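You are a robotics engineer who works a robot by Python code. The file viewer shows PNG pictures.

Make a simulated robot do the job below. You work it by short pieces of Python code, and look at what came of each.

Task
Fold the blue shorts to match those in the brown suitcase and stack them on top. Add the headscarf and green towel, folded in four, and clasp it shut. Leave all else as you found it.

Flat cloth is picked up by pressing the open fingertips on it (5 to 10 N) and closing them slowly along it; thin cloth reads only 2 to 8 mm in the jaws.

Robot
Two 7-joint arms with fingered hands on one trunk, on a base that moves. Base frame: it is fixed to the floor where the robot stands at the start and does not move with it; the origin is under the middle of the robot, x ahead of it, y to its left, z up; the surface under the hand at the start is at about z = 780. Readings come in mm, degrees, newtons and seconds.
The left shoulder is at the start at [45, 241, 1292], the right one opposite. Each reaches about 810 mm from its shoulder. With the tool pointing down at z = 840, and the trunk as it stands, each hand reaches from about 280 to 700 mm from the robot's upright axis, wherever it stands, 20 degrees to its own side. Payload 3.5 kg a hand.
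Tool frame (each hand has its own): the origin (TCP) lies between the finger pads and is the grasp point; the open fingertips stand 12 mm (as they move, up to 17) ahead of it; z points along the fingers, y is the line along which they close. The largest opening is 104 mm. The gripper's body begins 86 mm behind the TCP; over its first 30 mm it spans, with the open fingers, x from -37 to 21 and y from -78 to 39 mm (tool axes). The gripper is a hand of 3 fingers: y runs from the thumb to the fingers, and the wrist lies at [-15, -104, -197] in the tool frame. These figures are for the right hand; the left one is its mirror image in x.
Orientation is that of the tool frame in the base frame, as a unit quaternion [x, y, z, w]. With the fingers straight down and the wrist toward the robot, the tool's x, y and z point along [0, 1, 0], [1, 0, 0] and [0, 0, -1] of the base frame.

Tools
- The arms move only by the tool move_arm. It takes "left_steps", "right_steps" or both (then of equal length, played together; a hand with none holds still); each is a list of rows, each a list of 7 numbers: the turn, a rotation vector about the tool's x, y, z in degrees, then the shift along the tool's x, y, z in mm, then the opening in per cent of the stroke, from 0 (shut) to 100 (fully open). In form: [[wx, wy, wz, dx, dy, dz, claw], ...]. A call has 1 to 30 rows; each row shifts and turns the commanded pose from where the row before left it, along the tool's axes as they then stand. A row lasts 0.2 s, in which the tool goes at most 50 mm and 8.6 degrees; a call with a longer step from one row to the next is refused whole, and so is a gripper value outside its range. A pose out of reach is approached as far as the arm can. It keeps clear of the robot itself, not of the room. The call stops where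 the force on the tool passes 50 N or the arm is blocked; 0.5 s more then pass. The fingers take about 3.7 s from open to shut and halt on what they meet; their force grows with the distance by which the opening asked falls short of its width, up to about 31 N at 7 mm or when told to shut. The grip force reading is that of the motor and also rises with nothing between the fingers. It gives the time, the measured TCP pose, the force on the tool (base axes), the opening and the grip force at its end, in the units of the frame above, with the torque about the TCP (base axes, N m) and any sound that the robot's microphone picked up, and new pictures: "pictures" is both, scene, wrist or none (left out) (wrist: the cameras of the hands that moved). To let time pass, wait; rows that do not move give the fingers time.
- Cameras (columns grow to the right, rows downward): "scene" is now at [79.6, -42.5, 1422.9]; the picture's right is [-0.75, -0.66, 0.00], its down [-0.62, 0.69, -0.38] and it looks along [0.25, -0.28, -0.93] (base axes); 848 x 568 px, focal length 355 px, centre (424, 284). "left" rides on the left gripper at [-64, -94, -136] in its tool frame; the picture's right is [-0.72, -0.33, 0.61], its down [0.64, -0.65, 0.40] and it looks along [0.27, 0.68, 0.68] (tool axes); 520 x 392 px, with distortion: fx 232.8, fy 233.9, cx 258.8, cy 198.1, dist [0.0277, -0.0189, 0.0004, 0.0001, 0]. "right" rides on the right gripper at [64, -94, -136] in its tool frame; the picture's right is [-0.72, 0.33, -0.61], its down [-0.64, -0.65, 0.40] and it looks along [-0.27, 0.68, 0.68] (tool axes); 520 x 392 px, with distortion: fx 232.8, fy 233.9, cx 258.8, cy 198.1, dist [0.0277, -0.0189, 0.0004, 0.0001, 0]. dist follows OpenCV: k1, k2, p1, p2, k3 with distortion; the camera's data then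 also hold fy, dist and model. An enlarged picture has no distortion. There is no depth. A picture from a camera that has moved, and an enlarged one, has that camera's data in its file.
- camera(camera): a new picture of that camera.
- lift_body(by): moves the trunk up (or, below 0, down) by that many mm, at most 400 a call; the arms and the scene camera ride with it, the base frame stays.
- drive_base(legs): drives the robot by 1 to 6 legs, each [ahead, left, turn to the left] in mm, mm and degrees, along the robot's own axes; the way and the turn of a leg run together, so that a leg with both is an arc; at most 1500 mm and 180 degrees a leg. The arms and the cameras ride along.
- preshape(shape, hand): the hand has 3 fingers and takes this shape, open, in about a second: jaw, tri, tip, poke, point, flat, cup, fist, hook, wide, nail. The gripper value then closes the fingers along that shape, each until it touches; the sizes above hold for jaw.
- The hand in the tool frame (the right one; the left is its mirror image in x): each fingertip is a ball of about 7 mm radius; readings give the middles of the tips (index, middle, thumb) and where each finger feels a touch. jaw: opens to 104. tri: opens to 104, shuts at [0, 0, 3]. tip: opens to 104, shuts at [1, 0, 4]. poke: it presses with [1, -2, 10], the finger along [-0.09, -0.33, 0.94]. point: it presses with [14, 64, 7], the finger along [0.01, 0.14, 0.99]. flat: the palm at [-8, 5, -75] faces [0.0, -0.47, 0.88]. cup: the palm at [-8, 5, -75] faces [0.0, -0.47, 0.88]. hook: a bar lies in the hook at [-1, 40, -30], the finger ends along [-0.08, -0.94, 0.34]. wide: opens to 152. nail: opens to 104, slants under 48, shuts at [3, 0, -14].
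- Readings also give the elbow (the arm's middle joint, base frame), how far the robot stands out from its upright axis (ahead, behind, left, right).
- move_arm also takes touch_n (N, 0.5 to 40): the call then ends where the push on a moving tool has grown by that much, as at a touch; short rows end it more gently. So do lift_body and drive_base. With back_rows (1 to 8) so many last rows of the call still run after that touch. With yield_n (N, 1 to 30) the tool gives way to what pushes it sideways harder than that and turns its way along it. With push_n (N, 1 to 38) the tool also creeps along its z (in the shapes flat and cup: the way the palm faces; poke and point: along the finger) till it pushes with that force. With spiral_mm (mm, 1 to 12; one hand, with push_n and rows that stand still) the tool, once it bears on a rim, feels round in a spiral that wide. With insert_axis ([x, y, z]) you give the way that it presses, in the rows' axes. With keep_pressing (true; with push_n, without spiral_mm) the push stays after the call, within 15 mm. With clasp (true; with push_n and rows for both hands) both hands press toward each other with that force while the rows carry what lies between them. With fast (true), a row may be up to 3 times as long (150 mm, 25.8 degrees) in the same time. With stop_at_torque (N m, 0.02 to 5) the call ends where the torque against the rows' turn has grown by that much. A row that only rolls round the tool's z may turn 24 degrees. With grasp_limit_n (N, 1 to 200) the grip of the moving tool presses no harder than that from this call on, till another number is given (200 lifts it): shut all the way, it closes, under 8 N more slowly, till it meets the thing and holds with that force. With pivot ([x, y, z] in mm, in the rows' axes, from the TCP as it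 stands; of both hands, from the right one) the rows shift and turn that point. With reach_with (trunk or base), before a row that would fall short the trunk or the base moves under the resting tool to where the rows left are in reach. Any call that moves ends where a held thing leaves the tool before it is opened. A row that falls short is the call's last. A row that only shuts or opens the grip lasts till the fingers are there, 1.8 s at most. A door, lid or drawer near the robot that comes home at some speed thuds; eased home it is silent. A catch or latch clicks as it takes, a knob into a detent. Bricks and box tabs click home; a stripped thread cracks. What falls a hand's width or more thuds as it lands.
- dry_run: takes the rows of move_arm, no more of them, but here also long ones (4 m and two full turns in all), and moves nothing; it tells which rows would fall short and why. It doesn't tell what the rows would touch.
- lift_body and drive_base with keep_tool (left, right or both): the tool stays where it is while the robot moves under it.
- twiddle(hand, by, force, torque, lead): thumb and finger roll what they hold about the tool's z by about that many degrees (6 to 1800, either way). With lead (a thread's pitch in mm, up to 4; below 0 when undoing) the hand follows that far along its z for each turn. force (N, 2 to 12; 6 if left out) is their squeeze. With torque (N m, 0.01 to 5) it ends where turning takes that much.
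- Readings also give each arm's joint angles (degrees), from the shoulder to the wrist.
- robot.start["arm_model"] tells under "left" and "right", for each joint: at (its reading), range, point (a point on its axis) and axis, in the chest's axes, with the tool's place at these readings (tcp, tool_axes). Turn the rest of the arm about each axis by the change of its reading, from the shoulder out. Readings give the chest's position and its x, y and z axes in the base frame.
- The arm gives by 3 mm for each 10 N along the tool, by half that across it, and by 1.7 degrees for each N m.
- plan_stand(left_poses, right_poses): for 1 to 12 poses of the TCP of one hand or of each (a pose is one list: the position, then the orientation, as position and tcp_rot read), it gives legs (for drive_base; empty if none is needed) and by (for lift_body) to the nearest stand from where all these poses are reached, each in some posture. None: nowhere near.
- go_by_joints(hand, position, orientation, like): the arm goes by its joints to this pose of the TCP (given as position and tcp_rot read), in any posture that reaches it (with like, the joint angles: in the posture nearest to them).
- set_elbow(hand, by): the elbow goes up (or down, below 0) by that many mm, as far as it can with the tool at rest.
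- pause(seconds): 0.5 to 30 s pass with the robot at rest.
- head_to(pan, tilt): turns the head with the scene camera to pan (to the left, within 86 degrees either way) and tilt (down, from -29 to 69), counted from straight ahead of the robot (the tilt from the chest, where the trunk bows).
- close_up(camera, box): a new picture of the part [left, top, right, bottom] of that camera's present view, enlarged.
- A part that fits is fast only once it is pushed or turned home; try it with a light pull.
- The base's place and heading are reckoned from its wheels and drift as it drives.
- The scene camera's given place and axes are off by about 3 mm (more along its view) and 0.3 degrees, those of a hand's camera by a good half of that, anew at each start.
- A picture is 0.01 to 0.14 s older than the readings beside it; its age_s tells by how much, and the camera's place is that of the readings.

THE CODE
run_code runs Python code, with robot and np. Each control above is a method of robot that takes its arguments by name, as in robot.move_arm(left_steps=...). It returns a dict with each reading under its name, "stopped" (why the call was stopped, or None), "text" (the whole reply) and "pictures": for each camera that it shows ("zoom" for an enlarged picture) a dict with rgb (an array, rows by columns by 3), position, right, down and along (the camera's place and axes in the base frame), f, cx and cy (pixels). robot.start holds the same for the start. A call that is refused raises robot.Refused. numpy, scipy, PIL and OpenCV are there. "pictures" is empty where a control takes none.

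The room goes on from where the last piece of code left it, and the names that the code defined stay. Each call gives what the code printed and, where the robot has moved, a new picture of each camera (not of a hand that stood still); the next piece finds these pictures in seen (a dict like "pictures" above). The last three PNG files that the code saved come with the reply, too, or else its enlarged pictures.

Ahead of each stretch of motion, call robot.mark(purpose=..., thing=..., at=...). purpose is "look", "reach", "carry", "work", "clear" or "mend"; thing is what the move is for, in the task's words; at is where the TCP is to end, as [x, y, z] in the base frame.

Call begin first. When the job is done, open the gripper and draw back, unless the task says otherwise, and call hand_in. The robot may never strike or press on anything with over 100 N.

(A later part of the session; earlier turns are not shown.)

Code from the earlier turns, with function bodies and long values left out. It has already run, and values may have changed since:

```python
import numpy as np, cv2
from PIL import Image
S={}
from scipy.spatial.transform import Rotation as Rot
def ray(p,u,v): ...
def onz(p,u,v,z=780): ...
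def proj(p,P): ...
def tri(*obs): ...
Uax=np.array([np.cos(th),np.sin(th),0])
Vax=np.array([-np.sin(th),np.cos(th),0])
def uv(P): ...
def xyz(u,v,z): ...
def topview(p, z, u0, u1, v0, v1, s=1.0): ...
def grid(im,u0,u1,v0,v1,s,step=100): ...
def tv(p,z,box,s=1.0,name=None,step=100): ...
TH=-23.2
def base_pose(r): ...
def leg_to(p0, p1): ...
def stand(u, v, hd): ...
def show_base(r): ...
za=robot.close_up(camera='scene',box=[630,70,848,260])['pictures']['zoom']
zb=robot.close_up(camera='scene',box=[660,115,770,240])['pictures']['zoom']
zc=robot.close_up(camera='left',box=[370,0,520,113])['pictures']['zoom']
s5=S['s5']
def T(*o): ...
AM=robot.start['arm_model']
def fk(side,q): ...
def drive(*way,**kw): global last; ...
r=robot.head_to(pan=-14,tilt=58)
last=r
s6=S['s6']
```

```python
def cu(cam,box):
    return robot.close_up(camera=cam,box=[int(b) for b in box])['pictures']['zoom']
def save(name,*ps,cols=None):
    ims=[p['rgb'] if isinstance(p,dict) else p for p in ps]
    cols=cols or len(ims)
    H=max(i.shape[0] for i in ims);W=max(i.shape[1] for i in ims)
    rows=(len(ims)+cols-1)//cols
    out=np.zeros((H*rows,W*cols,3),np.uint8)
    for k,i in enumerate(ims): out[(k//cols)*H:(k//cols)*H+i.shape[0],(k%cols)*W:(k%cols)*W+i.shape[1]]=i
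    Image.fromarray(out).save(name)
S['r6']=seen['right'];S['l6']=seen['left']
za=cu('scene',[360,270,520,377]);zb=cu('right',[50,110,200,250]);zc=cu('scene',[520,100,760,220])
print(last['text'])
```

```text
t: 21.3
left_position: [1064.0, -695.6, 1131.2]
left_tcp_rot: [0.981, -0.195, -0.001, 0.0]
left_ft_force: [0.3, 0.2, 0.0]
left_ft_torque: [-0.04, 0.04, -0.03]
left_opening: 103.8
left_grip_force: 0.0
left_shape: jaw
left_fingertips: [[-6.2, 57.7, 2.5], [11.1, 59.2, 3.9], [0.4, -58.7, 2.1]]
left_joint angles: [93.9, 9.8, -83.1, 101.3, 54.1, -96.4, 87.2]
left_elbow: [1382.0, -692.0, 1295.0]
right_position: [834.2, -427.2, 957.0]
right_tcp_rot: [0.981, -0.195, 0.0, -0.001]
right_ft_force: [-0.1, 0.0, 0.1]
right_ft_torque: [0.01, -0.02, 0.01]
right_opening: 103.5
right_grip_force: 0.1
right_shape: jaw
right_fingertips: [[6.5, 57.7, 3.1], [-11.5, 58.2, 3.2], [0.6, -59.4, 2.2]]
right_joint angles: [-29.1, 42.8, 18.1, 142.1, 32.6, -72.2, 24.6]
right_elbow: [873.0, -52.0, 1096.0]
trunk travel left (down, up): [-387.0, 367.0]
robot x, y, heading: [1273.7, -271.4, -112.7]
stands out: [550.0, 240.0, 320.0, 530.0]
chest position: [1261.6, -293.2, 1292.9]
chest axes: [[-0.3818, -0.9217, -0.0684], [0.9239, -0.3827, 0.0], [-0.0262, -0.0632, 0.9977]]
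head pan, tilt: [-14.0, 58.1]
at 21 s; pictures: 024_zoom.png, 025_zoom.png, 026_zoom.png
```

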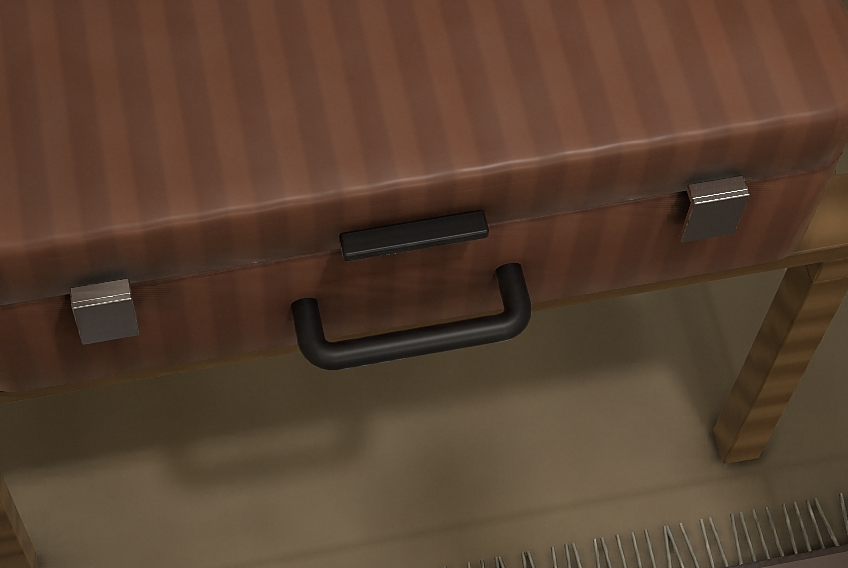

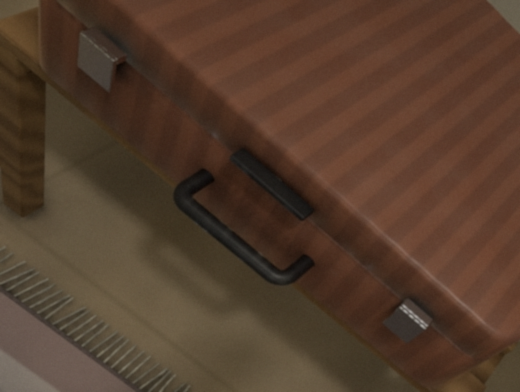

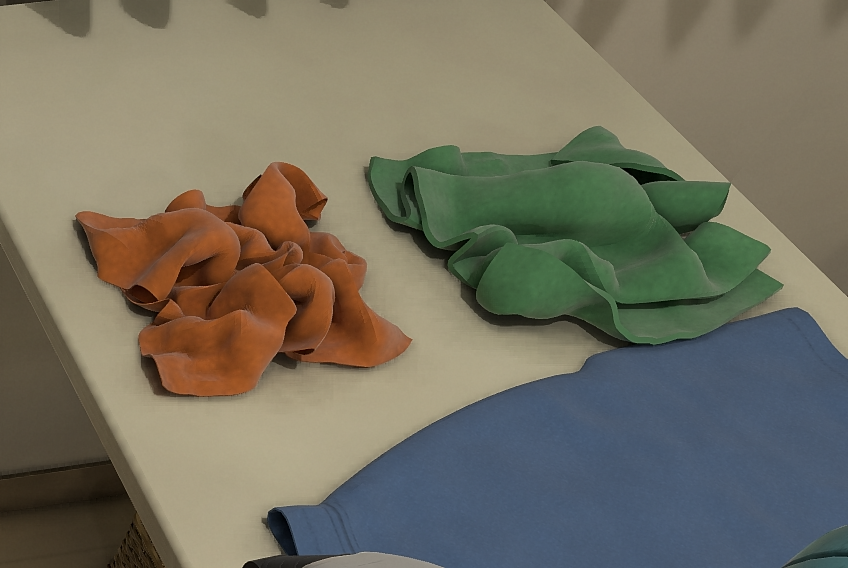

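```python
print('L bl',T((za,83,344),(zb,78,66)),'br',T((za,139,335),(zb,108,91)))
print('L top outer l',T((za,73,303),(zb,80,33)),'r',T((za,131,295),(zb,113,62)))
print('L root r',T((za,128,280),(zb,126,58)))
print('R bl',T((za,682,242),(zb,383,323)),'br',T((za,737,234),(zb,409,345)))
print('R top outer l',T((za,692,200),(zb,400,306)),'r',T((za,749,192),(zb,427,329)))
print('R root l',T((za,688,185),(zb,406,297)),'r',T((za,743,177),(zb,432,320)))
print('tab outer l',T((za,343,254),(zb,232,155)),'r',T((za,488,231),(zb,304,218)))
print('tab root l',T((za,340,234),(zb,240,147)),'r',T((za,484,211),(zb,314,211)))
r6=S['r6'];l6=S['l6']
print('back corners',T((s6,339,226),(r6,149,55),(l6,301,209)),T((s6,491,205),(r6,259,165),(l6,431,113)))
print('table far corner',T((s6,492,85),(r6,335,113),(l6,364,12)), uv(onz(s6,492,85)),uv(onz(s6,652,395)))
print('wall',uv(onz(s6,250,262,0)),uv(onz(s6,520,224,0)))
tv(s6,590,(800,1500,-750,-150),1.2,'top.png',step=50)
```

```text
L bl (array([1299.5, -303.4,  466.9]), [0.7, 0.7]) br (array([1268.3, -300.3,  469.9]), [0.6, 0.6])
L top outer l (array([1299.2, -304.6,  514.1]), [2.2, 2.2]) r (array([1268.2, -303.3,  512. ]), [2.0, 2.0])
L root r (array([1268.1, -315.4,  507.9]), [1.2, 1.2])
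R bl (array([ 956.7, -284.1,  469.9]), [1.9, 1.9]) br (array([ 923. , -283.8,  466. ]), [1.5, 1.5])
R top outer l (array([ 957. , -287.2,  513.4]), [2.7, 2.7]) r (array([ 923.4, -286.6,  510.4]), [2.3, 2.3])
R root l (array([ 958.6, -293.3,  521.5]), [2.2, 2.2]) r (array([ 925.6, -293.7,  516.5]), [2.0, 2.0])
tab outer l (array([1152.2, -299.3,  517.2]), [1.1, 1.1]) r (array([1072.7, -293.1,  519.7]), [1.4, 1.4])
tab root l (array([1151.9, -307.6,  523.4]), [1.8, 1.8]) r (array([1071.4, -305.6,  518.9]), [1.6, 1.6])
back corners (array([1345. , -653.3,  560. ]), [8.8, 1.7, 7.3]) (array([ 859. , -601.5,  593. ]), [5.9, 4.3, 3.2])
table far corner (array([ 746.8, -986.5,  760.4]), [6.1, 5.5, 6.3]) [ 764.7 -960.4  780. ] [817.5  73.5 780. ]
wall [ 1860.8 -1049.2     0. ] [ 470.  -973.5   -0. ]
at 21 s; pictures: top.png
```

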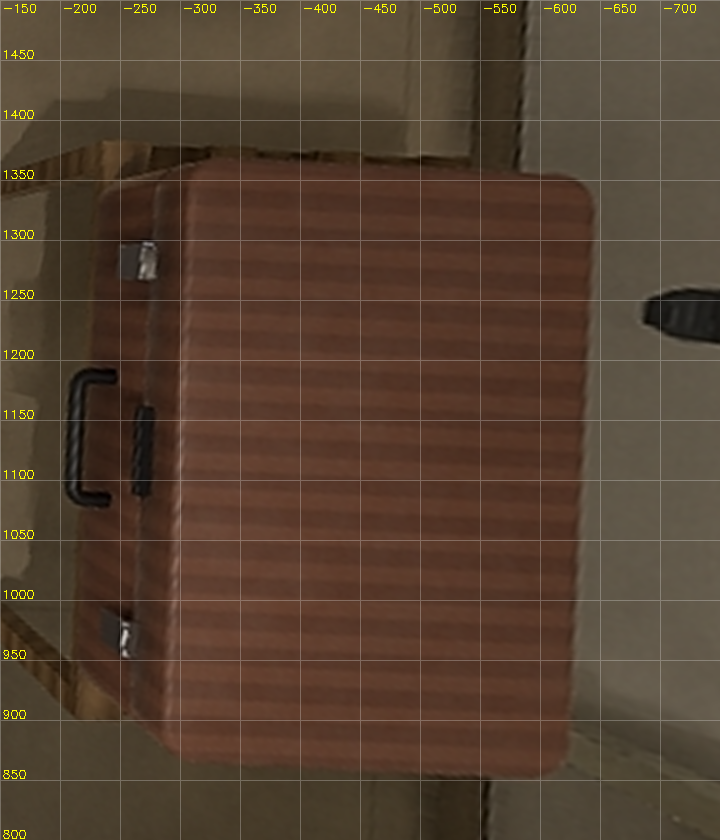

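```python
O=np.zeros(3)
def uv(P):
    P=np.array(P,float)-O;return np.array([P@Uax,P@Vax,P[2]])
def xyz(u,v,z): return O+u*Uax+v*Vax+np.array([0,0,z])
def RW(): return np.stack([Uax,Vax,[0,0,1]],1)   # world->odom
def register(obs,ref):
    # obs: points in present uv frame, ref: where they are in the room frame
    global TH,Uax,Vax,O
    B=np.array([xyz(o[0],o[1],0)[:2] for o in obs]);A=np.array([r[:2] for r in ref],float)
    a=A-A.mean(0);b=B-B.mean(0)
    t=np.arctan2((a[:,0]*b[:,1]-a[:,1]*b[:,0]).sum(),(a*b).sum())
    TH=np.degrees(t);Uax=np.array([np.cos(t),np.sin(t),0]);Vax=np.array([-np.sin(t),np.cos(t),0])
    O=np.zeros(3);O[:2]=B.mean(0)-(A.mean(0)[0]*Uax+A.mean(0)[1]*Vax)[:2]
    print('TH',round(TH,2),'O',O,'res',[uv([*b_,0])[:2]-a_ for b_,a_ in zip(B,A)])
def topview(p,z,u0,u1,v0,v1,s=1.0):
    us=np.arange(u1,u0,-1/s);vs=np.arange(v1,v0,-1/s)
    UU,VV=np.meshgrid(us,vs,indexing='ij')
    P=O+UU[...,None]*Uax+VV[...,None]*Vax+np.array([0,0,z])
    q,Z=proj(p,P.reshape(-1,3));q[Z<1]=-10
    d=P.reshape(-1,3)-p['position'];q[Z<0.45*np.linalg.norm(d,axis=1)]=-10
    q=q.reshape(len(us),len(vs),2).astype(np.float32)
    return cv2.remap(np.ascontiguousarray(p['rgb']),q[...,0],q[...,1],cv2.INTER_CUBIC)
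register([(764.7,-960.4),(817.5,73.5)],[(843,-952),(843,83)])
print('L bl',T((za,83,344),(zb,78,66)),'br',T((za,139,335),(zb,108,91)))
print('R bl',T((za,682,242),(zb,383,323)),'br',T((za,737,234),(zb,409,345)))
print('tab outer l',T((za,343,254),(zb,232,155)),'r',T((za,488,231),(zb,304,218)))
show_base(last)
def pose(side,r=None):
    r=r or last
    return uv(r[side+'_position']),RW().T@Rot.from_quat(r[side+'_tcp_rot']).as_matrix()
def ori(z,y):
    z=np.array(z,float);z/=np.linalg.norm(z);y=np.array(y,float);y-=z*(y@z);y/=np.linalg.norm(y)
    return np.stack([np.cross(y,z),y,z],1)
def qpose(p,R): return [float(x) for x in list(xyz(*p))+list(Rot.from_matrix(RW()@R).as_quat())]
def rows_from(p0,R0,seq):
    rows=[]
    for p,R,g in seq:
        w=Rot.from_matrix(R0.T@R).as_rotvec(degrees=True);d=R0.T@(np.array(p,float)-p0)
        rows.append([float(x) for x in (*w,*d,g)]);p0,R0=np.array(p,float),R
    return rows
p0,R0=pose('right');R1=ori([0,-1,-1],[-1,0,0])
d=robot.dry_run(right_steps=rows_from(p0,R0,[(np.array([1000,-150,900.]),R1,100)]))
print(d['text']);print([xyz(*(np.array([1000,-150,900.])+R1@np.array(f))) for f in last['right_fingertips']])
for name,P in(('R',[975,-270,480]),('L',[1318,-270,480])):
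  for tilt in (0.3,0.6,1.0):
    R1=ori([0,-1,-tilt],[-1,0,0])
    a=robot.plan_stand(**{('right_poses' if name=='R' else 'left_poses'):[qpose(P,R1)]});print(name,tilt,a['text'])
```

```text
TH -26.12 O [-13.1  42.1   0. ] res [array([-0. , -0.1]), array([-0. ,  0.1])]
L bl (array([1343.6, -268.7,  466.9]), [0.7, 0.7]) br (array([1312.2, -267.2,  469.9]), [0.6, 0.6])
R bl (array([1000.2, -266.9,  469.9]), [1.9, 1.9]) br (array([ 966.5, -268.3,  466. ]), [1.5, 1.5])
tab outer l (array([1196.2, -272.2,  517.2]), [1.1, 1.1]) r (array([1116.5, -270. ,  519.7]), [1.4, 1.4])
base uv [1293.4  285.2] hd -86.6 stopped None
every row is in reach
right fingertips at the last pose, as now bent (base frame): [[764.0, -513.0, 902.0], [768.0, -502.0, 889.0], [871.0, -560.0, 899.0]]
[array([ 763.9, -513.6,  902.4]), array([ 769. , -502. ,  889.6]), array([ 871.1, -560.9,  898.9])]
R 0.3 legs: [[150.0, 0.0, 0.0]]
by: -300.0
R 0.6 legs: [[0.0, 0.0, 15.0]]
by: -300.0
R 1.0 legs: []
by: -300.0
L 0.3 legs: [[75.0, -75.0, 0.0]]
by: -300.0
L 0.6 legs: [[75.0, 0.0, 0.0]]
by: -300.0
L 1.0 legs: [[75.0, 0.0, 0.0]]
by: -300.0
at 21 s; pictures: scene
```

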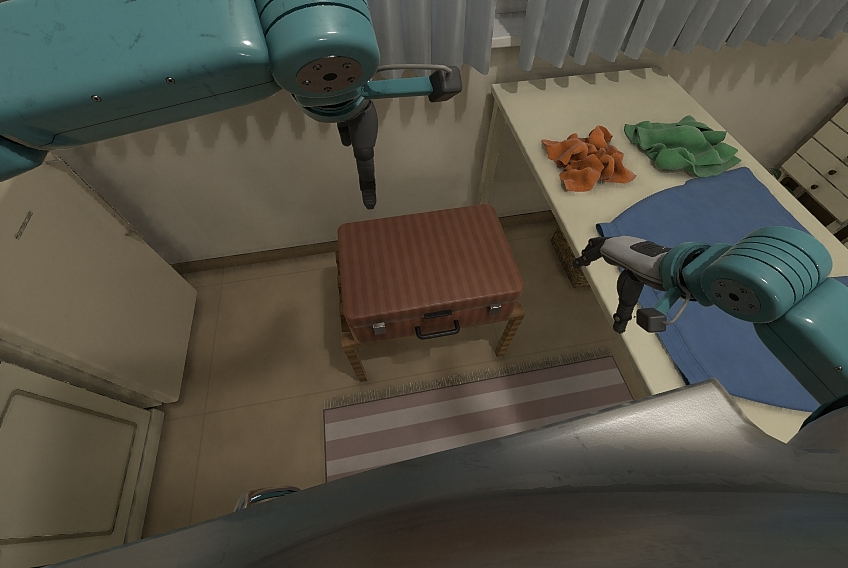

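```python
from scipy.optimize import least_squares
def chest(r=None):
    r=r or last
    return uv(r['chest position']),RW().T@np.array(r['chest axes']).T
def chest_at(u,v,hd,z,bow,fwd):
    R=Rot.from_euler('z',hd,degrees=True).as_matrix()
    return np.array([u,v,z])+R@np.array([fwd,0,0]),R@Rot.from_euler('y',bow,degrees=True).as_matrix()
def fkw(side,q,ch):
    t,R,pts,ax=fk(side,q);c,Rc=ch
    return c+Rc@t,Rc@R,c+pts@Rc.T
def ik(side,p,R,ch,q0,w=0.02,qref=None):
    rg=np.array(AM[side]['range']);q0=np.clip(np.array(q0,float),rg[:,0]+1.01,rg[:,1]-1.01)
    qr=q0 if qref is None else np.array(qref,float)
    def f(q):
        t,Rt,_=fkw(side,q,ch)
        return np.concatenate([t-p,Rot.from_matrix(R.T@Rt).as_rotvec(degrees=True)*4,w*(q-qr)])
    s=least_squares(f,q0,bounds=(rg[:,0]+1,rg[:,1]-1),max_nfev=60)
    return s.x,float(np.linalg.norm(s.fun[:6]))
def ik_all(side,p,R,ch,n=25,seed=0):
    rg=np.array(AM[side]['range']);rs=np.random.RandomState(seed);out=[]
    for i in range(n):
        q0=rg[:,0]+(rg[:,1]-rg[:,0])*rs.uniform(.15,.85,7)
        q,e=ik(side,p,R,ch,q0)
        if e<2: out.append((np.minimum(q-rg[:,0],rg[:,1]-q).min(),q,fkw(side,q,ch)[2][3]))
    return sorted(out,key=lambda a:-a[0])
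ch=chest_at(1290,190,-90,990,15,60)
for side,P,y in(('right',[983,-268,480],[-1,0,0]),('right',[983,-268,480],[1,0,0]),('left',[1328,-268,480],[1,0,0]),('left',[1328,-268,480],[-1,0,0])):
    R1=ori([0,-1,-0.8],y)
    print(side,y)
    for m,q,e in ik_all(side,np.array(P,float),R1,ch,14)[:5]: print('  ',round(m),q,e)
```

```text
right [-1, 0, 0]
   18 [  0.4  -5.1  -1.7  90.3 -67.  -44.9 143.8] [1077.   158.4  686.9]
   18 [  0.5  -5.4  -1.3  90.3 112.8  44.5 -36.3] [1078.5  158.3  687. ]
   16 [  0.4  -7.4   0.8  90.3 -68.3 -42.6 142.5] [1087.8  158.1  688. ]
   15 [ 27.6  35.5 -66.1  90.3 149.3  85.4   0.8] [895.8  42.5 732.8]
   9 [  74.5   26.2 -138.3   90.3   12.6  -92.7 -135.6] [ 933.3 -118.8  824.7]
right [1, 0, 0]
   60 [ 28.   58.9 -61.4  83.9   5.7  17.2 -24.8] [804.1  57.4 815.2]
   60 [ 38.4  60.9 -77.1  83.9  29.6  19.1 -43.3] [799.5  36.7 830.5]
   60 [ 13.   51.2 -35.3  83.9 -41.7  21.2  11.5] [824.7  94.4 782.3]
   60 [ 17.8  54.7 -44.6  83.9 -25.2  18.5  -0.6] [814.9  80.8 795.4]
   60 [  9.   46.8 -26.2  84.  -55.8  25.4  20.7] [838.1 107.6 767.8]
left [1, 0, 0]
   11 [  56.8  -11.5 -115.5   53.8   11.9 -101.8 -155. ] [1444.7  -73.5  760.1]
   7 [ 24.2 -15.5 -50.6  53.7 117.9  86.8  -6.2] [1428.3   47.2  706.8]
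   1 [ 17.9 -22.  -34.4  53.8 -79.7 -77.8 170.6] [1402.5   73.1  712.8]
   1 [ 17.9 -22.  -34.4  53.8 -79.7 -77.8 170.6] [1402.5   73.2  712.8]
   1 [ 17.9 -22.  -34.4  53.8 -79.7 -77.8 170.6] [1402.5   73.2  712.8]
left [-1, 0, 0]
   53 [ 46.   30.6 -88.1  90.8 -35.3 -25.4  19.3] [1659.4  -31.3  750.3]
   53 [ 44.6  30.6 -86.2  90.8 -34.2 -24.7  16.9] [1659.2  -26.7  747.4]
   49 [ 26.8  25.8 -60.1  90.8  -6.8 -17.9 -29.7] [1639.1   38.8  711.3]
   47 [ 54.1  30.2 -99.7  90.8 -39.8 -30.   32.3] [1657.5  -59.2  768.5]
   46 [ 22.2  23.  -52.8  90.8   5.  -17.9 -47.3] [1627.2   57.4  702.7]
at 21 s; pictures: none, as the robot has not moved
```

```python
def base_uv(r=None):
    b=base_pose(r or last);p=uv([b[0],b[1],0]);return np.array([p[0],p[1],b[2]-TH])
def rel(p,R,st_from,st_to=None):
    # pose given for robot standing at st_from -> same pose relative to robot standing at st_to (now)
    st_to=base_uv() if st_to is None else st_to
    Ra=Rot.from_euler('z',st_to[2]-st_from[2],degrees=True).as_matrix()
    return Ra@(np.array(p,float)-[st_from[0],st_from[1],0])+[st_to[0],st_to[1],0],Ra@R
def pitch(a,yaw=0): # default hand (thumb toward robot), tool z a degrees below horizontal, heading yaw (room)
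    a=np.radians(a);h=np.radians(yaw);f=np.array([np.cos(h),np.sin(h),0])
    return ori(f*np.cos(a)+[0,0,-np.sin(a)],f*np.sin(a)+[0,0,np.cos(a)])
print('wheel',[uv(onz(s6,270,493,zz)) for zz in(100,170)],base_uv())
Rl=ori([0,-1,-0.8],[-1,0,0])
for st in[(1200,170,-100),(1200,120,-100),(1220,200,-100)]:
  for nm,ps in {'LL':[([1328,-268,480],Rl),([1328,-200,540],Rl)],'RL':[([983,-268,480],Rl),([983,-200,540],Rl)],'tab':[([1156,-250,560],pitch(20,-90))],'lid45':[([1156,-480,780],pitch(45,-90))],'lid100':[([1156,-720,850],pitch(70,-90))]}.items():
    a=robot.plan_stand(left_poses=[qpose(*rel(p,R,st)) for p,R in ps]);print(st,nm,a['text'].replace('\n',' '))
```

```text
wheel [array([1764.8,   51.9,  100. ]), array([1739.4,   58.3,  170. ])] [1293.4  285.2  -86.6]
(1200, 170, -100) LL legs: [] by: -300.0
(1200, 170, -100) RL legs: [[0.0, -75.0, 0.0]] by: -300.0
(1200, 170, -100) tab legs: [[0.0, -150.0, 0.0]] by: -300.0
(1200, 170, -100) lid45 legs: [] by: -200.0
(1200, 170, -100) lid100 legs: [[150.0, 0.0, 0.0]] by: -300.0
(1200, 120, -100) LL legs: [] by: -300.0
(1200, 120, -100) RL legs: [[0.0, -75.0, 0.0]] by: -300.0
(1200, 120, -100) tab legs: [[-75.0, -150.0, 0.0]] by: -300.0
(1200, 120, -100) lid45 legs: [] by: -200.0
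(1200, 120, -100) lid100 legs: [[150.0, 0.0, 0.0]] by: -200.0
(1220, 200, -100) LL legs: [] by: -300.0
(1220, 200, -100) RL legs: [[75.0, -75.0, 0.0]] by: -300.0
(1220, 200, -100) tab legs: [[0.0, -150.0, 0.0]] by: -300.0
(1220, 200, -100) lid45 legs: [] by: -300.0
(1220, 200, -100) lid100 legs: [[150.0, -75.0, 0.0]] by: -300.0
at 21 s; pictures: scene
```

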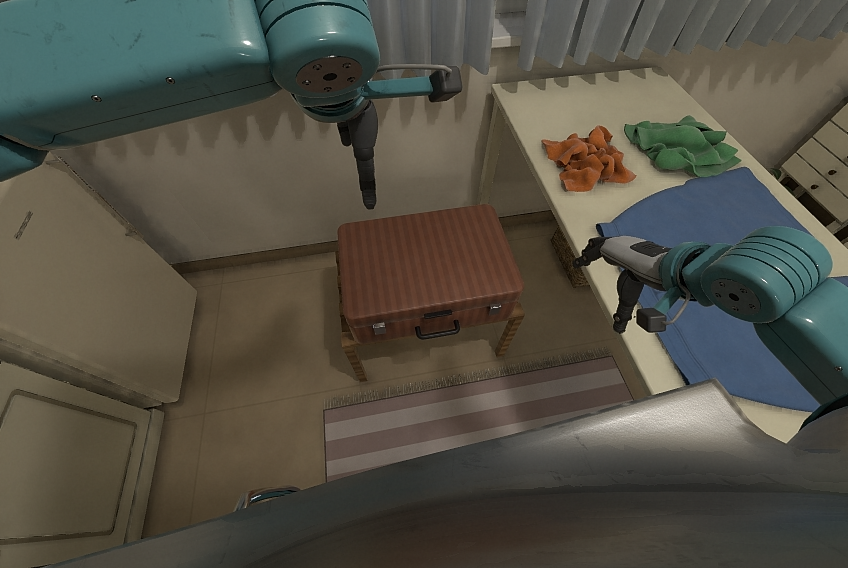

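```python
from scipy.spatial.transform import Slerp
def smooth_keys(keys,n=200):
    # keys: list of (p,R,g); rounded polyline by dense sampling
    P=[];Q=[];G=[]
    for a,b in zip(keys[:-1],keys[1:]):
        sl=Slerp([0,1],Rot.from_matrix([a[1],b[1]]))
        for t in np.linspace(0,1,n,endpoint=False):
            P.append(np.array(a[0],float)*(1-t)+np.array(b[0],float)*t);Q.append(sl(t).as_matrix());G.append(a[2]*(1-t)+b[2]*t)
    P.append(np.array(keys[-1][0],float));Q.append(keys[-1][1]);G.append(keys[-1][2])
    return P,Q,G
GR={'left':100.,'right':100.}
def plan(targets,step=35.,rstep=6.5,start=None):
    # targets: {side:[(p,R,g),...]} same number of keys per side; None entries keep previous
    ks={}
    for s,lst in targets.items():
        p,R=pose(s) if start is None else start[s];k=[(p,R,GR[s])]
        for t in lst:
            t=tuple(t)+(None,)*(3-len(t))
            k.append((k[-1][0] if t[0] is None else np.array(t[0],float),k[-1][1] if t[1] is None else t[1],k[-1][2] if t[2] is None else float(t[2])))
        ks[s]=k
    nk=len(next(iter(ks.values())))
    cost=[max(max(np.linalg.norm(k[i+1][0]-k[i][0])/step,np.degrees(Rot.from_matrix(k[i][1].T@k[i+1][1]).magnitude())/rstep,0.05) for k in ks.values()) for i in range(nk-1)]
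    cum=np.concatenate([[0],np.cumsum(cost)]);n=int(np.ceil(cum[-1]-1e-6))
    ts=np.linspace(0,cum[-1],n+1)[1:];out={}
    for s,k in ks.items():
        sl=Slerp(cum,Rot.from_matrix([a[1] for a in k]));Ps=np.array([a[0] for a in k])
        out[s]=[(np.array([np.interp(t,cum,Ps[:,j]) for j in range(3)]),sl(min(t,cum[-1])).as_matrix(),float(np.interp(t,cum,[a[2] for a in k]))) for t in ts]
    return out
def sim(seqs,ch=None,every=3):
    ch=ch or chest()
    for s,seq in seqs.items():
        q=np.array(last[s+'_joint angles'])
        for i,(p,R,g) in enumerate(seq):
            q,e=ik(s,p,R,ch,q)
            if i%every==0 or i==len(seq)-1 or e>3: print(s,i,'q',q.round(0),'err',round(e,1),'elbow',fkw(s,q,ch)[2][3].round(0))
def dry(seqs):
    n=len(next(iter(seqs.values())));k=int(np.ceil(n/30))
    kw={s+'_steps':rows_from(*pose(s),seq[::-1][::k][::-1]) for s,seq in seqs.items()}
    d=robot.dry_run(**kw);t=[l for l in d['text'].split('\n') if 'fingertips' not in l];print('DRY:',' '.join(t));return 'short' not in d['text']
def rep(r=None,sides=('left','right')):
    r=r or last
    for s in sides:
        p,R=pose(s,r)
        print(s,'p',p,'z',np.array2string(R[:,2],precision=2),'y',np.array2string(R[:,1],precision=2),'F',RW().T@np.array(r[s+'_ft_force']),'open',r[s+'_opening'],'grip',r[s+'_grip_force'],'elb',uv(r[s+'_elbow']).round(0),'q',np.round(r[s+'_joint angles']))
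    known=('stopped','text','t','pictures','trunk travel left (down, up)','robot x, y, heading','stands out','chest position','chest axes','head pan, tilt')
    ex={k:v for k,v in r.items() if k not in known and not any(k==s+'_'+a for s in('left','right') for a in('position','tcp_rot','ft_force','ft_torque','opening','grip_force','shape','fingertips','joint angles','elbow'))}
    print('t',r['t'],'stopped',r['stopped'],ex)
def run(seqs,quiet=False,hold=0,**kw):
    global last
    rows={s:rows_from(*pose(s),seq) for s,seq in seqs.items()}
    for s in rows: rows[s]+= [[0,0,0,0,0,0,rows[s][-1][6]]]*hold
    n=len(next(iter(rows.values())));k=int(np.ceil(n/30));m=int(np.ceil(n/k))
    for i in range(0,n,m):
        r=robot.move_arm(**{s+'_steps':rw[i:i+m] for s,rw in rows.items()},**kw);last=r
        for s in rows: GR[s]=rows[s][min(i+m,n)-1][6]
        if r['stopped']: break
    if not quiet: rep(r,tuple(seqs))
    return r
def go(step=35.,rstep=6.5,check=True,**kw):
    t={s:kw.pop(s) for s in('left','right') if s in kw}
    seqs=plan(t,step,rstep)
    if check and not dry(seqs): raise RuntimeError('would fall short')
    return run(seqs,**kw)
ST=(1200,200,-115)
pl,Rl0=rel([1335,-170,590+340],Rl,ST)
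b=base_uv()
pr,Rr0=rel([380,-400,1260],pitch(50,0),(0,0,0))
seqs=plan({'left':[(pl,Rl0,60)],'right':[(pr,Rr0,100)]})
print(pl,len(seqs['left']));sim(seqs);dry(seqs)
```

```text
[1588.2   24.   930. ] 13
left 0 q [ 93.  14. -86. 110.  51. -96.  86.] err 0.0 elbow [1598.  -40. 1290.]
left 3 q [ 92.  26. -98. 131.  39. -95.  81.] err 0.0 elbow [1659.  -20. 1279.]
left 6 q [  94.   34. -119.  143.   19.  -92.   77.] err 15.4 elbow [1698.    1. 1279.]
left 7 q [  97.   33. -131.  143.   10.  -90.   79.] err 29.9 elbow [1695.   -1. 1286.]
left 8 q [  87.   41. -134.  143.   -7.  -89.   70.] err 38.4 elbow [1730.   30. 1243.]
left 9 q [  64.   59. -121.  143.  -28.  -78.   52.] err 37.3 elbow [1788.  126. 1191.]
left 10 q [  47.   71. -110.  143.  -41.  -66.   45.] err 27.6 elbow [1814.  195. 1193.]
left 11 q [  39.   78. -107.  143.  -49.  -59.   44.] err 12.9 elbow [1825.  229. 1213.]
left 12 q [  37.   83. -109.  142.  -57.  -55.   45.] err 0.0 elbow [1830.  247. 1233.]
right 0 q [-30.  44.  22. 143.  36. -71.  24.] err 5.6 elbow [ 829.  305. 1104.]
right 1 q [-31.  47.  27. 143.  41. -68.  24.] err 13.2 elbow [ 819.  303. 1116.]
right 2 q [-34.  50.  33. 143.  45. -65.  25.] err 19.2 elbow [ 808.  302. 1132.]
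right 3 q [-38.  53.  39. 143.  49. -61.  26.] err 23.8 elbow [ 795.  303. 1153.]
right 4 q [-45.  57.  48. 143.  53. -56.  29.] err 26.9 elbow [ 782.  306. 1182.]
right 5 q [-58.  61.  60. 143.  55. -48.  33.] err 28.8 elbow [ 771.  310. 1221.]
right 6 q [-65.  62.  69. 143.  57. -45.  34.] err 29.5 elbow [ 768.  314. 1240.]
right 7 q [-65.  61.  74. 143.  60. -44.  33.] err 29.1 elbow [ 769.  317. 1241.]
right 8 q [-65.  61.  78. 143.  62. -44.  32.] err 27.8 elbow [ 769.  319. 1242.]
right 9 q [-65.  61.  82. 143.  64. -43.  32.] err 25.5 elbow [ 769.  320. 1244.]
right 10 q [-65.  61.  85. 143.  64. -43.  33.] err 22.4 elbow [ 769.  320. 1246.]
right 11 q [-65.  61.  89. 143.  64. -42.  35.] err 18.6 elbow [ 769.  319. 1248.]
right 12 q [-65.  62.  92. 143.  63. -42.  37.] err 14.1 elbow [ 768.  317. 1250.]
DRY: left hand would fall short: row 7, 8, 9, 10, 11, 12, 13 (row 7: joint 4 at its end (1 is at the shoulder); short by 21.0 mm and 4.0 degrees; another posture of the arm reaches the last pose; with reach_with the robot looks for a place from which the rows are in reach) right hand would fall short: row 2, 3, 4, 5, 6, 7 (row 2: joint 4 at its end (1 is at the shoulder); short by 25.0 mm and 3.0 degrees; the last pose is in reach with the trunk moved by -100.0 mm; with reach_with the robot looks for a place from which the rows are in reach)
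at 21 s; pictures: scene
```

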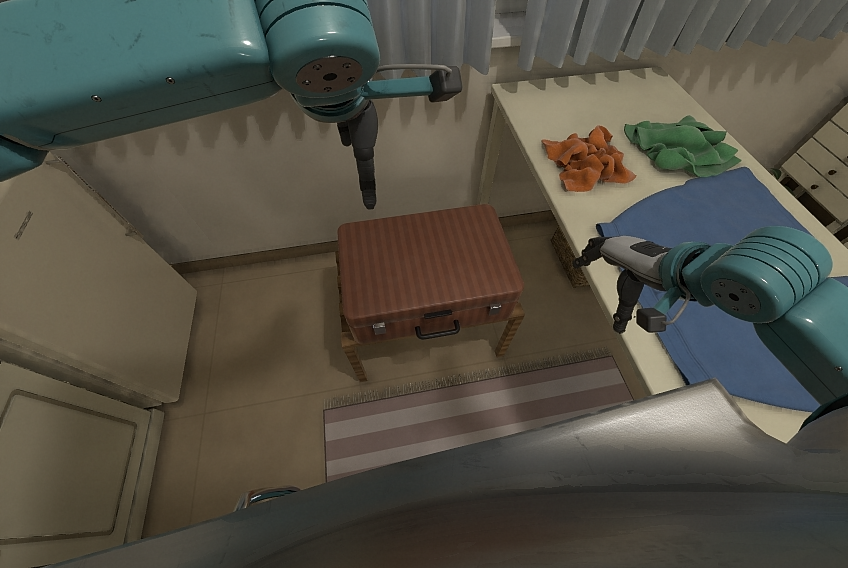

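```python
ST=(1210,230,-107)
pl,Rl0=rel([1335,-190,640+340],Rl,ST)
pr,Rr0=rel([520,-400,1220],pitch(55,0),(0,0,0))
mid=rel([560,120,1060],Slerp([0,1],Rot.from_matrix([rel([0,0,0],pose('left')[1],base_uv(),(0,0,0))[1],rel([0,0,0],Rl,ST,(0,0,0))[1]]))(0.5).as_matrix(),(0,0,0))
seqs=plan({'left':[(mid[0],mid[1],80),(pl,Rl0,60)],'right':[((pr+pose('right')[0])/2+[0,-20,0],pitch(72,base_uv()[2]),100),(pr,Rr0,100)]})
print(rel(pl,Rl0,base_uv(),(0,0,0))[0],len(seqs['left']));sim(seqs);dry(seqs)
```

```text
[365.1 242.3 980. ] 14
left 0 q [ 94.  14. -86. 104.  51. -93.  81.] err 0.0 elbow [1596.  -41. 1293.]
left 3 q [ 93.  26. -93. 108.  43. -79.  64.] err 0.0 elbow [1655.  -22. 1286.]
left 6 q [  92.   37. -101.  109.   32.  -62.   48.] err 0.0 elbow [1707.    7. 1278.]
left 9 q [  88.   53. -109.  131.   11.  -59.   42.] err 0.0 elbow [1771.   71. 1261.]
left 12 q [  80.   72. -120.  142.  -17.  -49.   33.] err 0.0 elbow [1820.  166. 1249.]
left 13 q [  76.   79. -123.  143.  -28.  -43.   31.] err 0.0 elbow [1829.  203. 1252.]
right 0 q [-26.  44.  19. 142.  34. -73.  25.] err 0.0 elbow [ 831.  292. 1097.]
right 3 q [-16.  49.  20. 140.  39. -73.  26.] err 0.0 elbow [ 818.  249. 1102.]
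right 6 q [ -4.  53.  18. 135.  41. -71.  27.] err 0.0 elbow [ 808.  206. 1115.]
right 9 q [  5.  56.  16. 131.  43. -68.  27.] err 0.0 elbow [ 802.  177. 1130.]
right 12 q [ 16.  58.  12. 125.  44. -65.  26.] err 0.0 elbow [ 799.  148. 1146.]
right 13 q [ 20.  58.  10. 123.  44. -64.  26.] err 0.0 elbow [ 799.  138. 1151.]
DRY: every row is in reach
at 21 s; pictures: scene
```

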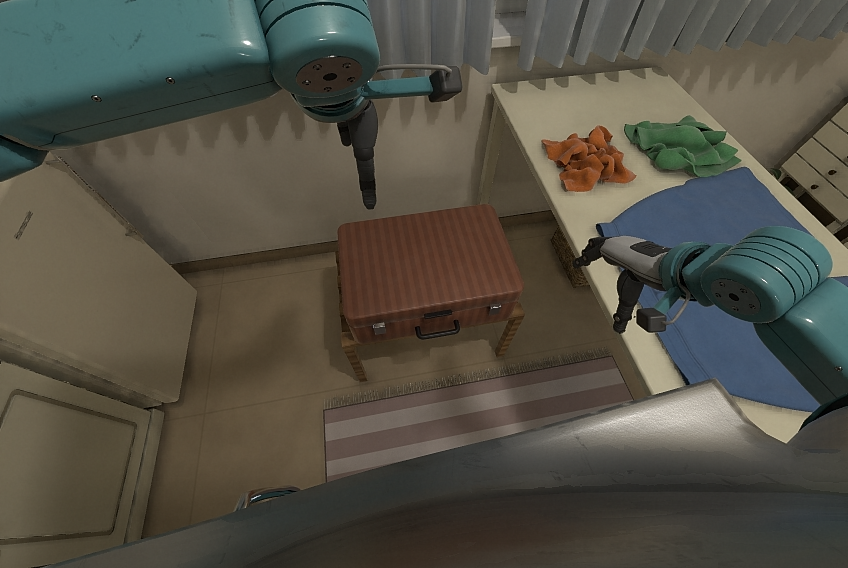

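```python
pl,Rl0=rel([1335,-195,570+340],Rl,ST)
seqs=plan({'left':[(mid[0],mid[1],100),(pl,Rl0,100)],'right':[((pr+pose('right')[0])/2+[0,-20,0],pitch(72,base_uv()[2]),100),(pr,Rr0,100)]},step=42,rstep=7.5)
if dry(seqs):
    robot.mark(purpose="reach",thing="left latch of the brown suitcase",at=list(xyz(*pl)))
    r=run(seqs);print(r['stands out'],r['chest position'])
```

```text
DRY: every row is in reach
left p [1559.5  -69.3  910. ] z [ 0.27 -0.73 -0.63] y [-0.94 -0.35 -0.  ] F [0.7 1.3 1.4] open 103.8 grip 0.1 elb [1815.  171. 1219.] q [  66.   70. -123.  130.  -43.  -44.   45.]
right p [ 924.7 -258.  1220.4] z [ 0.03 -0.57 -0.82] y [ 0.05 -0.82  0.58] F [ 0.3 -0.3 -0.2] open 103.8 grip 0.1 elb [ 799.  139. 1152.] q [ 20.  58.  10. 123.  44. -63.  26.]
t 24.5 stopped None {"left joints allow a turn about the tool's z of": [190.0, -230.0], "right joints allow a turn about the tool's z of": [70.0, -200.0]}
[580.0, 240.0, 590.0, 580.0] [1261.6, -293.3, 1293.0]
at 25 s; pictures: scene, right, left
```

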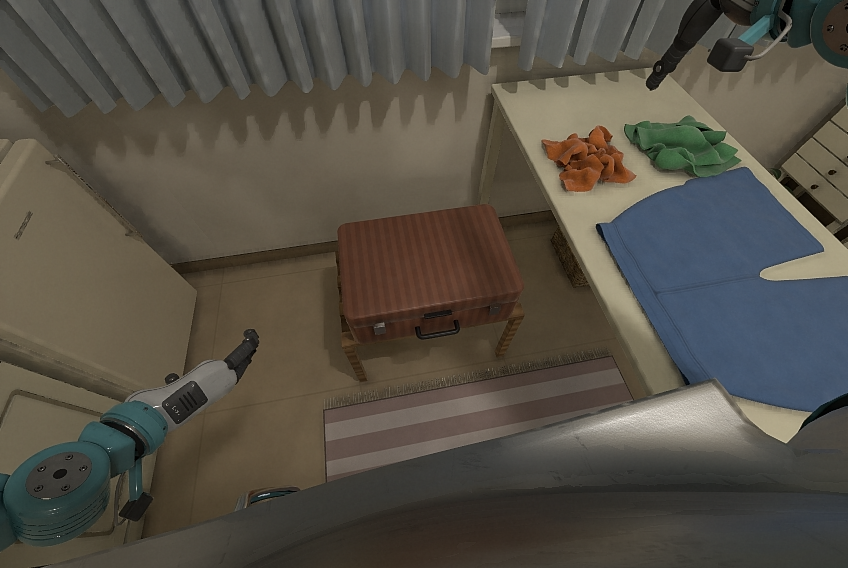

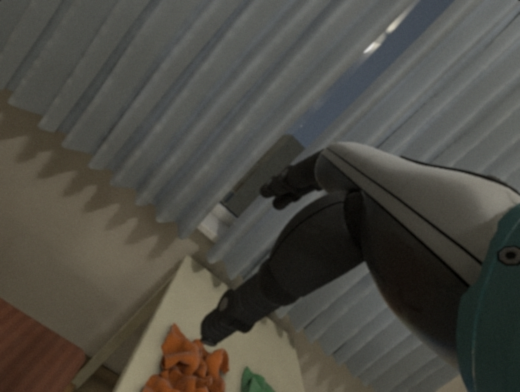

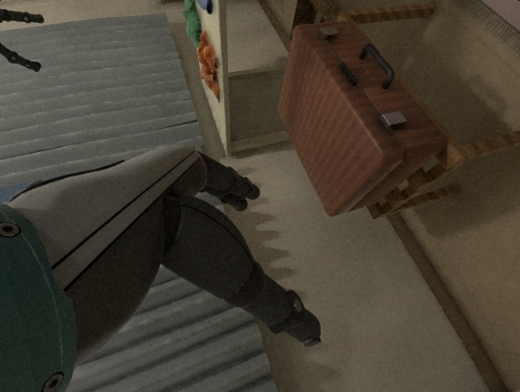

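```python
r=robot.set_elbow(hand='right',by=130);last=r;rep(r,('right',))
r=drive(ST)
rep(r)
if uv(r['right_elbow'])[2]>1240:
    r=robot.lift_body(by=-300);last=r;rep(r);print(r['stands out'],chest(r),r['trunk travel left (down, up)'],r['head pan, tilt'],base_uv())
```

```text
right p [ 924.8 -257.9 1220. ] z [ 0.03 -0.57 -0.82] y [ 0.05 -0.82  0.58] F [ 0.4 -0.5  0.4] open 103.8 grip 0.1 elb [ 754.  177. 1282.] q [  6.  88.   6. 123.  40. -42.  55.]
t 25.8 stopped None {}
base uv [1211.6  229.2] hd -106.6 stopped None
left p [1338.1 -196.1  910.2] z [ 0.   -0.78 -0.63] y [-1. -0. -0.] F [1.6 1.1 1.1] open 103.8 grip 0.1 elb [1661.  -60. 1219.] q [  66.   70. -123.  130.  -43.  -44.   45.]
right p [ 677.6 -152.8 1220.4] z [-0.17 -0.55 -0.82] y [-0.24 -0.78  0.58] F [-0.1 -0.5  0.4] open 103.8 grip 0.1 elb [ 668.  314. 1282.] q [  6.  87.   6. 123.  40. -42.  55.]
t 27.8 stopped None {}
left p [1337.8 -196.2  610.5] z [ 0.   -0.78 -0.63] y [-1. -0. -0.] F [1.4 0.9 1.3] open 103.8 grip 0.0 elb [1674.  -68.  901.] q [ 18.  79. -73. 140. -58. -45.  36.]
right p [ 677.2 -152.8  921.2] z [-0.17 -0.55 -0.82] y [-0.24 -0.78  0.58] F [-0.5 -1.1  1.2] open 103.8 grip 0.0 elb [689. 250. 837.] q [  6.  57.  46. 141.  54. -67.  26.]
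t 32.1 stopped None {}
[580.0, 240.0, 600.0, 580.0] (array([1171.9,  106.3,  993.1]), array([[-0.3,  1. , -0.1],
       [-0.9, -0.3, -0.3],
       [-0.4,  0. ,  0.9]])) [-87.0, 667.0] [-14.1, 58.1] [1211.4  229.1 -106.6]
at 32 s; pictures: scene, right, left
```

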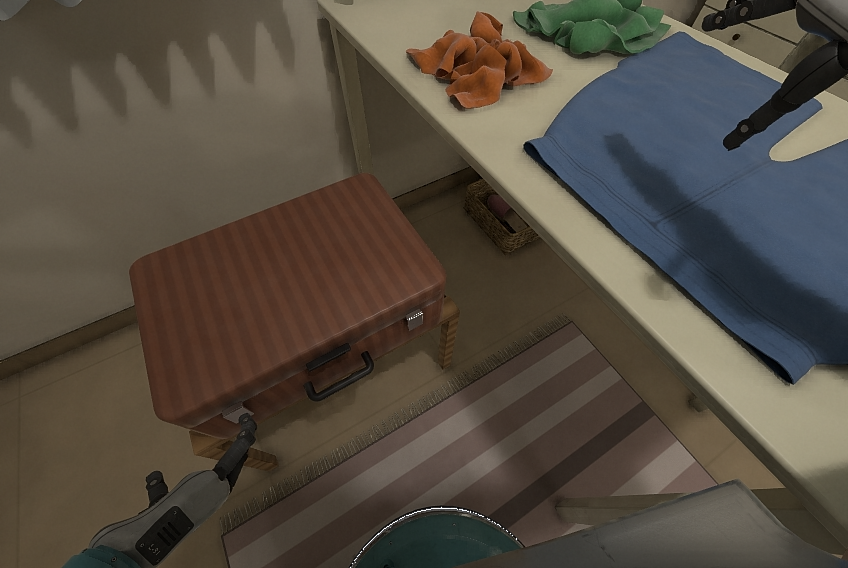

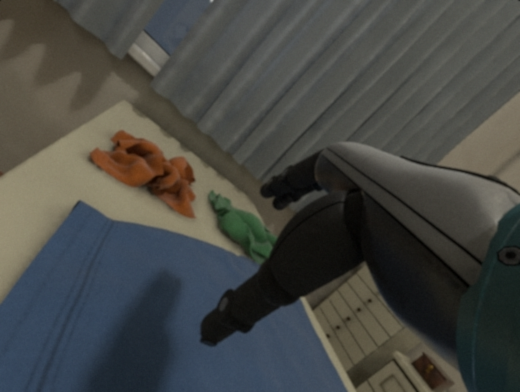

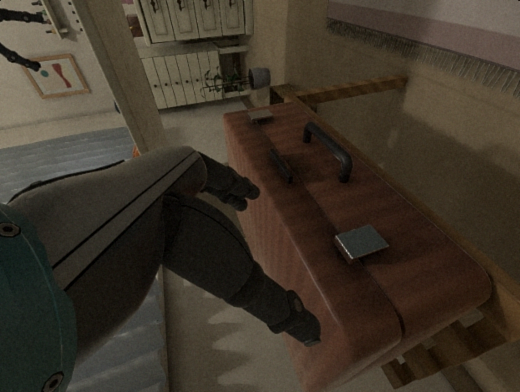

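```python
robot.mark(purpose="clear",thing="right elbow from the table",at=last['right_position'])
r=robot.set_elbow(hand='right',by=120);last=r;rep(r,('right',))
def cam(c): return robot.camera(camera=c)['pictures'][c]
s7=cam('scene');l7=cam('left')
za=cu('scene',[190,370,300,444]);zb=cu('left',[315,200,415,275]);zc=cu('scene',[290,290,450,410]);zd=cu('left',[230,90,370,195])
save('a.png',za,zb);save('b.png',zc,zd)
print(np.degrees(np.arcsin(-chest()[1][2,0])))
```

```text
right p [ 676.9 -152.8  920.5] z [-0.17 -0.55 -0.82] y [-0.24 -0.78  0.58] F [-0.9 -0.6  1.1] open 103.8 grip 0.0 elb [677. 311. 954.] q [-47.  70.  82. 141.  49. -45.  48.]
t 33.9 stopped None {}
20.78731573777023
at 34 s; pictures: scene, a.png, b.png
```

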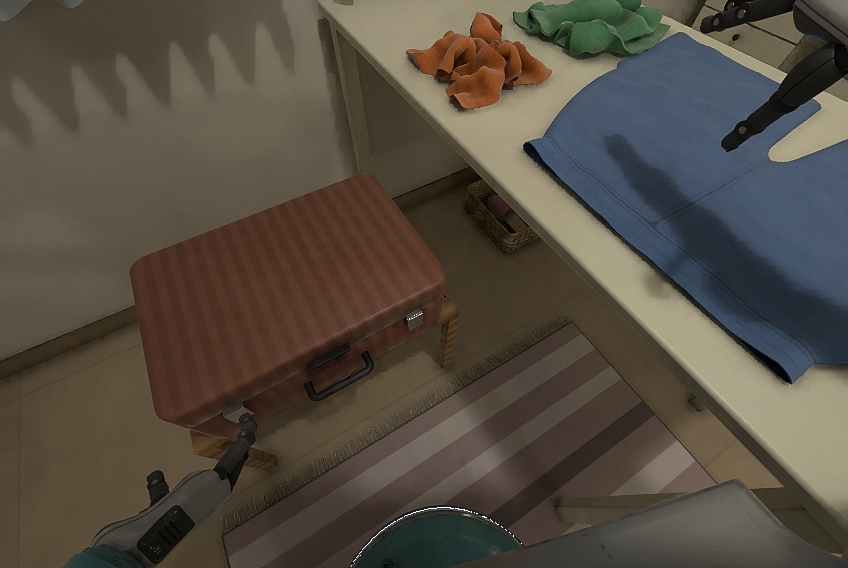

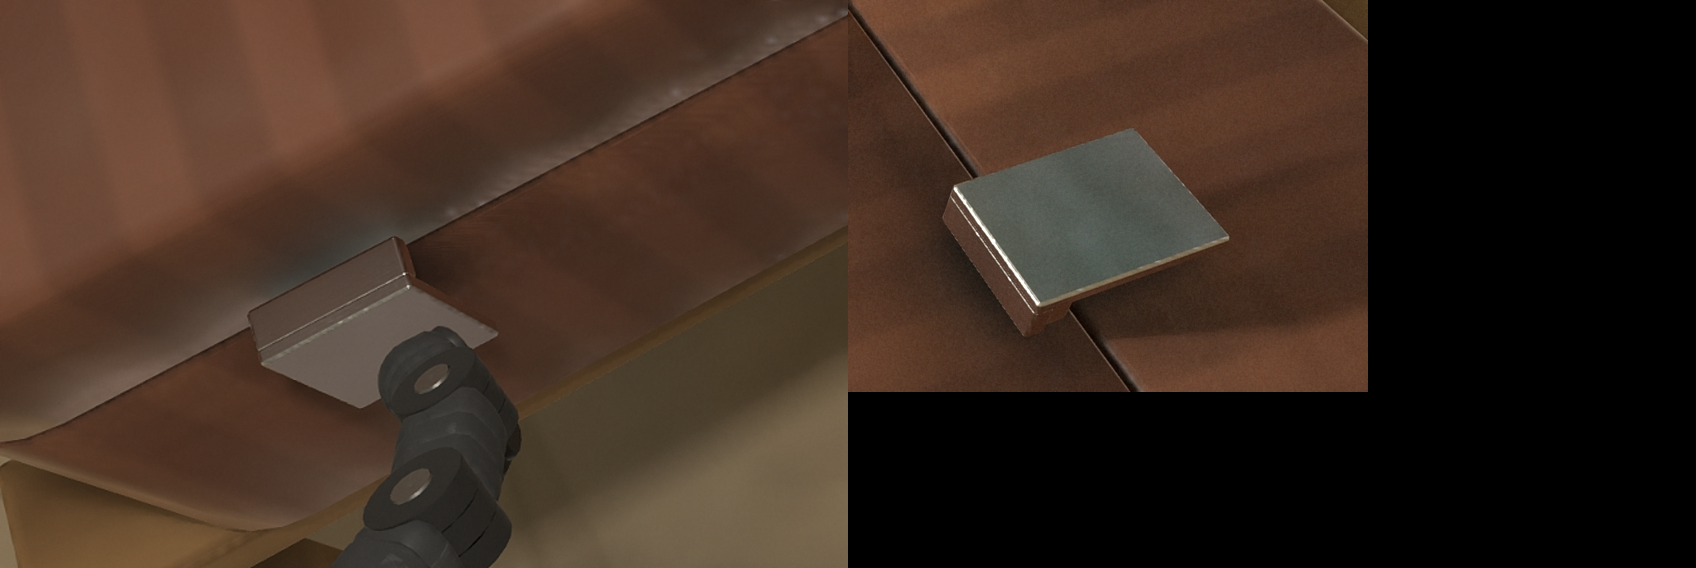

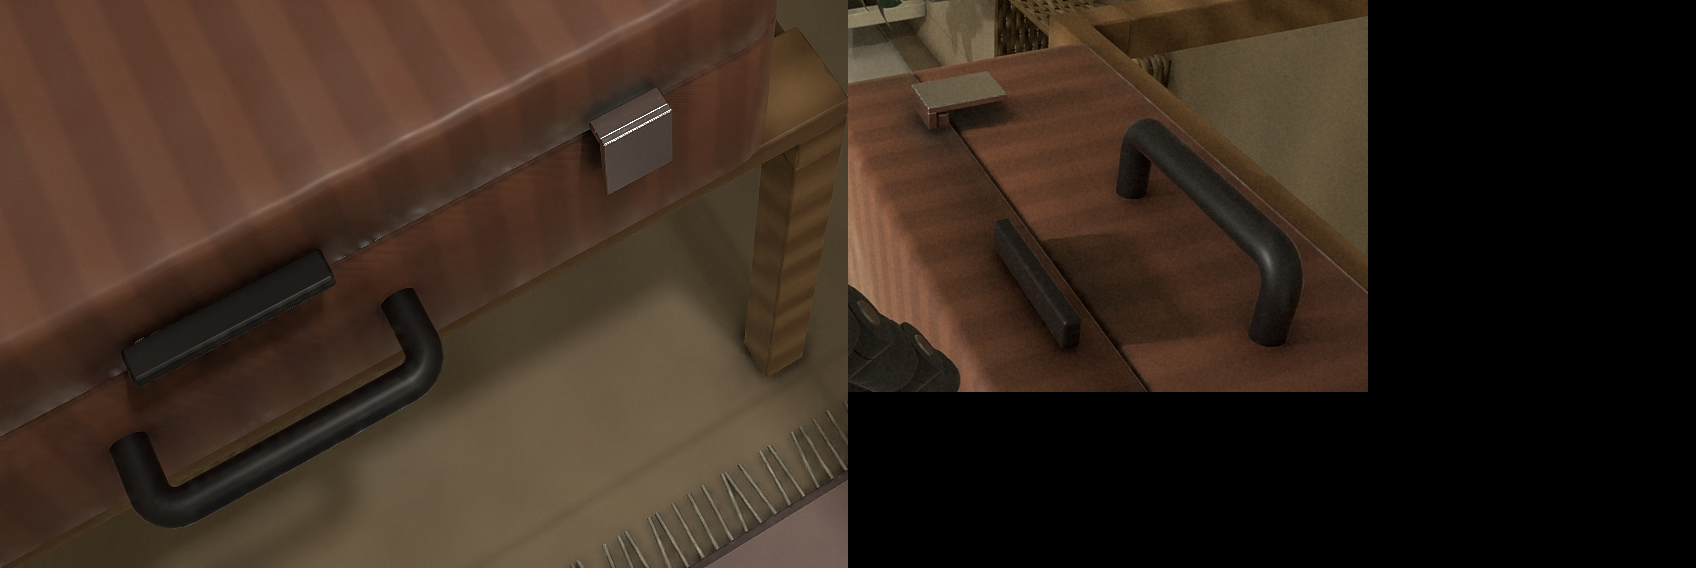

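```python
print('L tl',T((za,262,364),(zb,1039-848,305)),'tr',T((za,410,286),(zb,955-848,187)))
print('L bl',T((za,360,408),(zb,1229-848,237)),'br',T((za,499,333),(zb,1134-848,128)))
print('L root l',T((za,248,314),(zb,1026-848,334)),'root r',T((za,395,237),(zb,943-848,218)))
print('R tl',T((zc,604,147),(zd,928-848,111)),'tr',T((zc,671,111),(zd,912-848,85)))
print('R bl',T((zc,609,194),(zd,1006-848,94)),'br',T((zc,672,159),(zd,991-848,71)))
print('R root l',T((zc,589,124),(zd,930-848,128)))
print('tab root top l',T((zc,121,351),(zd,1064-848,347)),'outer top l',T((zc,131,378),(zd,1067-848,323)),'outer bot l',T((zc,138,385),(zd,1081-848,321)))
print('tab outer top r',T((zc,331,275),(zd,996-848,223)),'bot',T((zc,335,285),(zd,1008-848,219)))
print('handle roots',T((zc,128,443),(zd,1268-848,337)),T((zc,398,297),(zd,1131-848,191)))
def onv(p,a,b,v):
    o,d=ray(p,a,b);o=uv(o);d=RW().T@d;return o+d*(v-o[1])/d[1]
def onu(p,a,b,u):
    o,d=ray(p,a,b);o=uv(o);d=RW().T@d;return o+d*(u-o[0])/d[0]
def W(p,a,b,z=780): return uv(onz(p,a,b,z))
```

```text
L tl (array([1340.2, -267.1,  518.6]), [1.8, 1.8]) tr (array([1309.3, -267.5,  517.8]), [1.4, 1.4])
L bl (array([1340.1, -266.4,  473.4]), [1.6, 1.6]) br (array([1308.9, -267.2,  472. ]), [1.2, 1.2])
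L root l (array([1340.1, -279. ,  518.1]), [2.0, 2.0]) root r (array([1309. , -279.4,  518. ]), [1.6, 1.6])
R tl (array([ 997.9, -268.7,  516. ]), [0.9, 0.9]) tr (array([ 966.2, -268.3,  515.5]), [0.1, 0.1])
R bl (array([ 997.3, -268.2,  470. ]), [0.2, 0.2]) br (array([ 965. , -269.3,  466.8]), [0.4, 0.4])
R root l (array([ 997.7, -280. ,  515.5]), [0.1, 0.1])
tab root top l (array([1193.2, -282.4,  522.4]), [1.1, 1.1]) outer top l (array([1193.5, -270.4,  522.2]), [1.6, 1.6]) outer bot l (array([1193.4, -270.2,  515.9]), [0.8, 0.8])
tab outer top r (array([1114.3, -271. ,  521.3]), [0.6, 0.6]) bot (array([1114.7, -269.5,  515.5]), [0.2, 0.2])
handle roots (array([1214.7, -283.6,  440.9]), [0.3, 0.3]) (array([1092.6, -284.2,  439.8]), [0.5, 0.5])
at 34 s; pictures: none, as the robot has not moved
```

```python
Rl=ori([0,-1,-0.8],[-1,0,0])
PL=np.array([1324.6,-270,480.])
robot.mark(purpose="reach",thing="left latch of the brown suitcase",at=list(xyz(*PL)))
r=robot.preshape(shape='tip',hand='left');last=r
pre=PL-Rl[:,2]*40
r=go(left=[(pre+[0,10,10],Rl,55),(pre,Rl,52)],step=22,hold=3)
print(r['left_fingertips'])
l8=cu('left',[190,130,370,265]);s8=cu('scene',[180,370,300,450]);save('a.png',l8,s8)
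```

```text
DRY: every row is in reach
left p [1324.  -239.   505.5] z [ 0.   -0.78 -0.63] y [-1. -0. -0.] F [1.5 1.3 1.3] open 53.1 grip 0.1 elb [1638.  -62.  823.] q [ 21.  62. -70. 114. -65. -34.  45.]
t 37.3 stopped None {'left_mean force': [1.69, 0.36, 1.15], 'right_mean force': [-1.08, 0.03, 1.1], "left joints allow a turn about the tool's z of": [190.0, -200.0]}
[[0.4, 33.1, 4.5], [8.9, -4.1, -48.8], [0.5, -34.9, 2.2]]
at 37 s; pictures: scene, left, a.png
```

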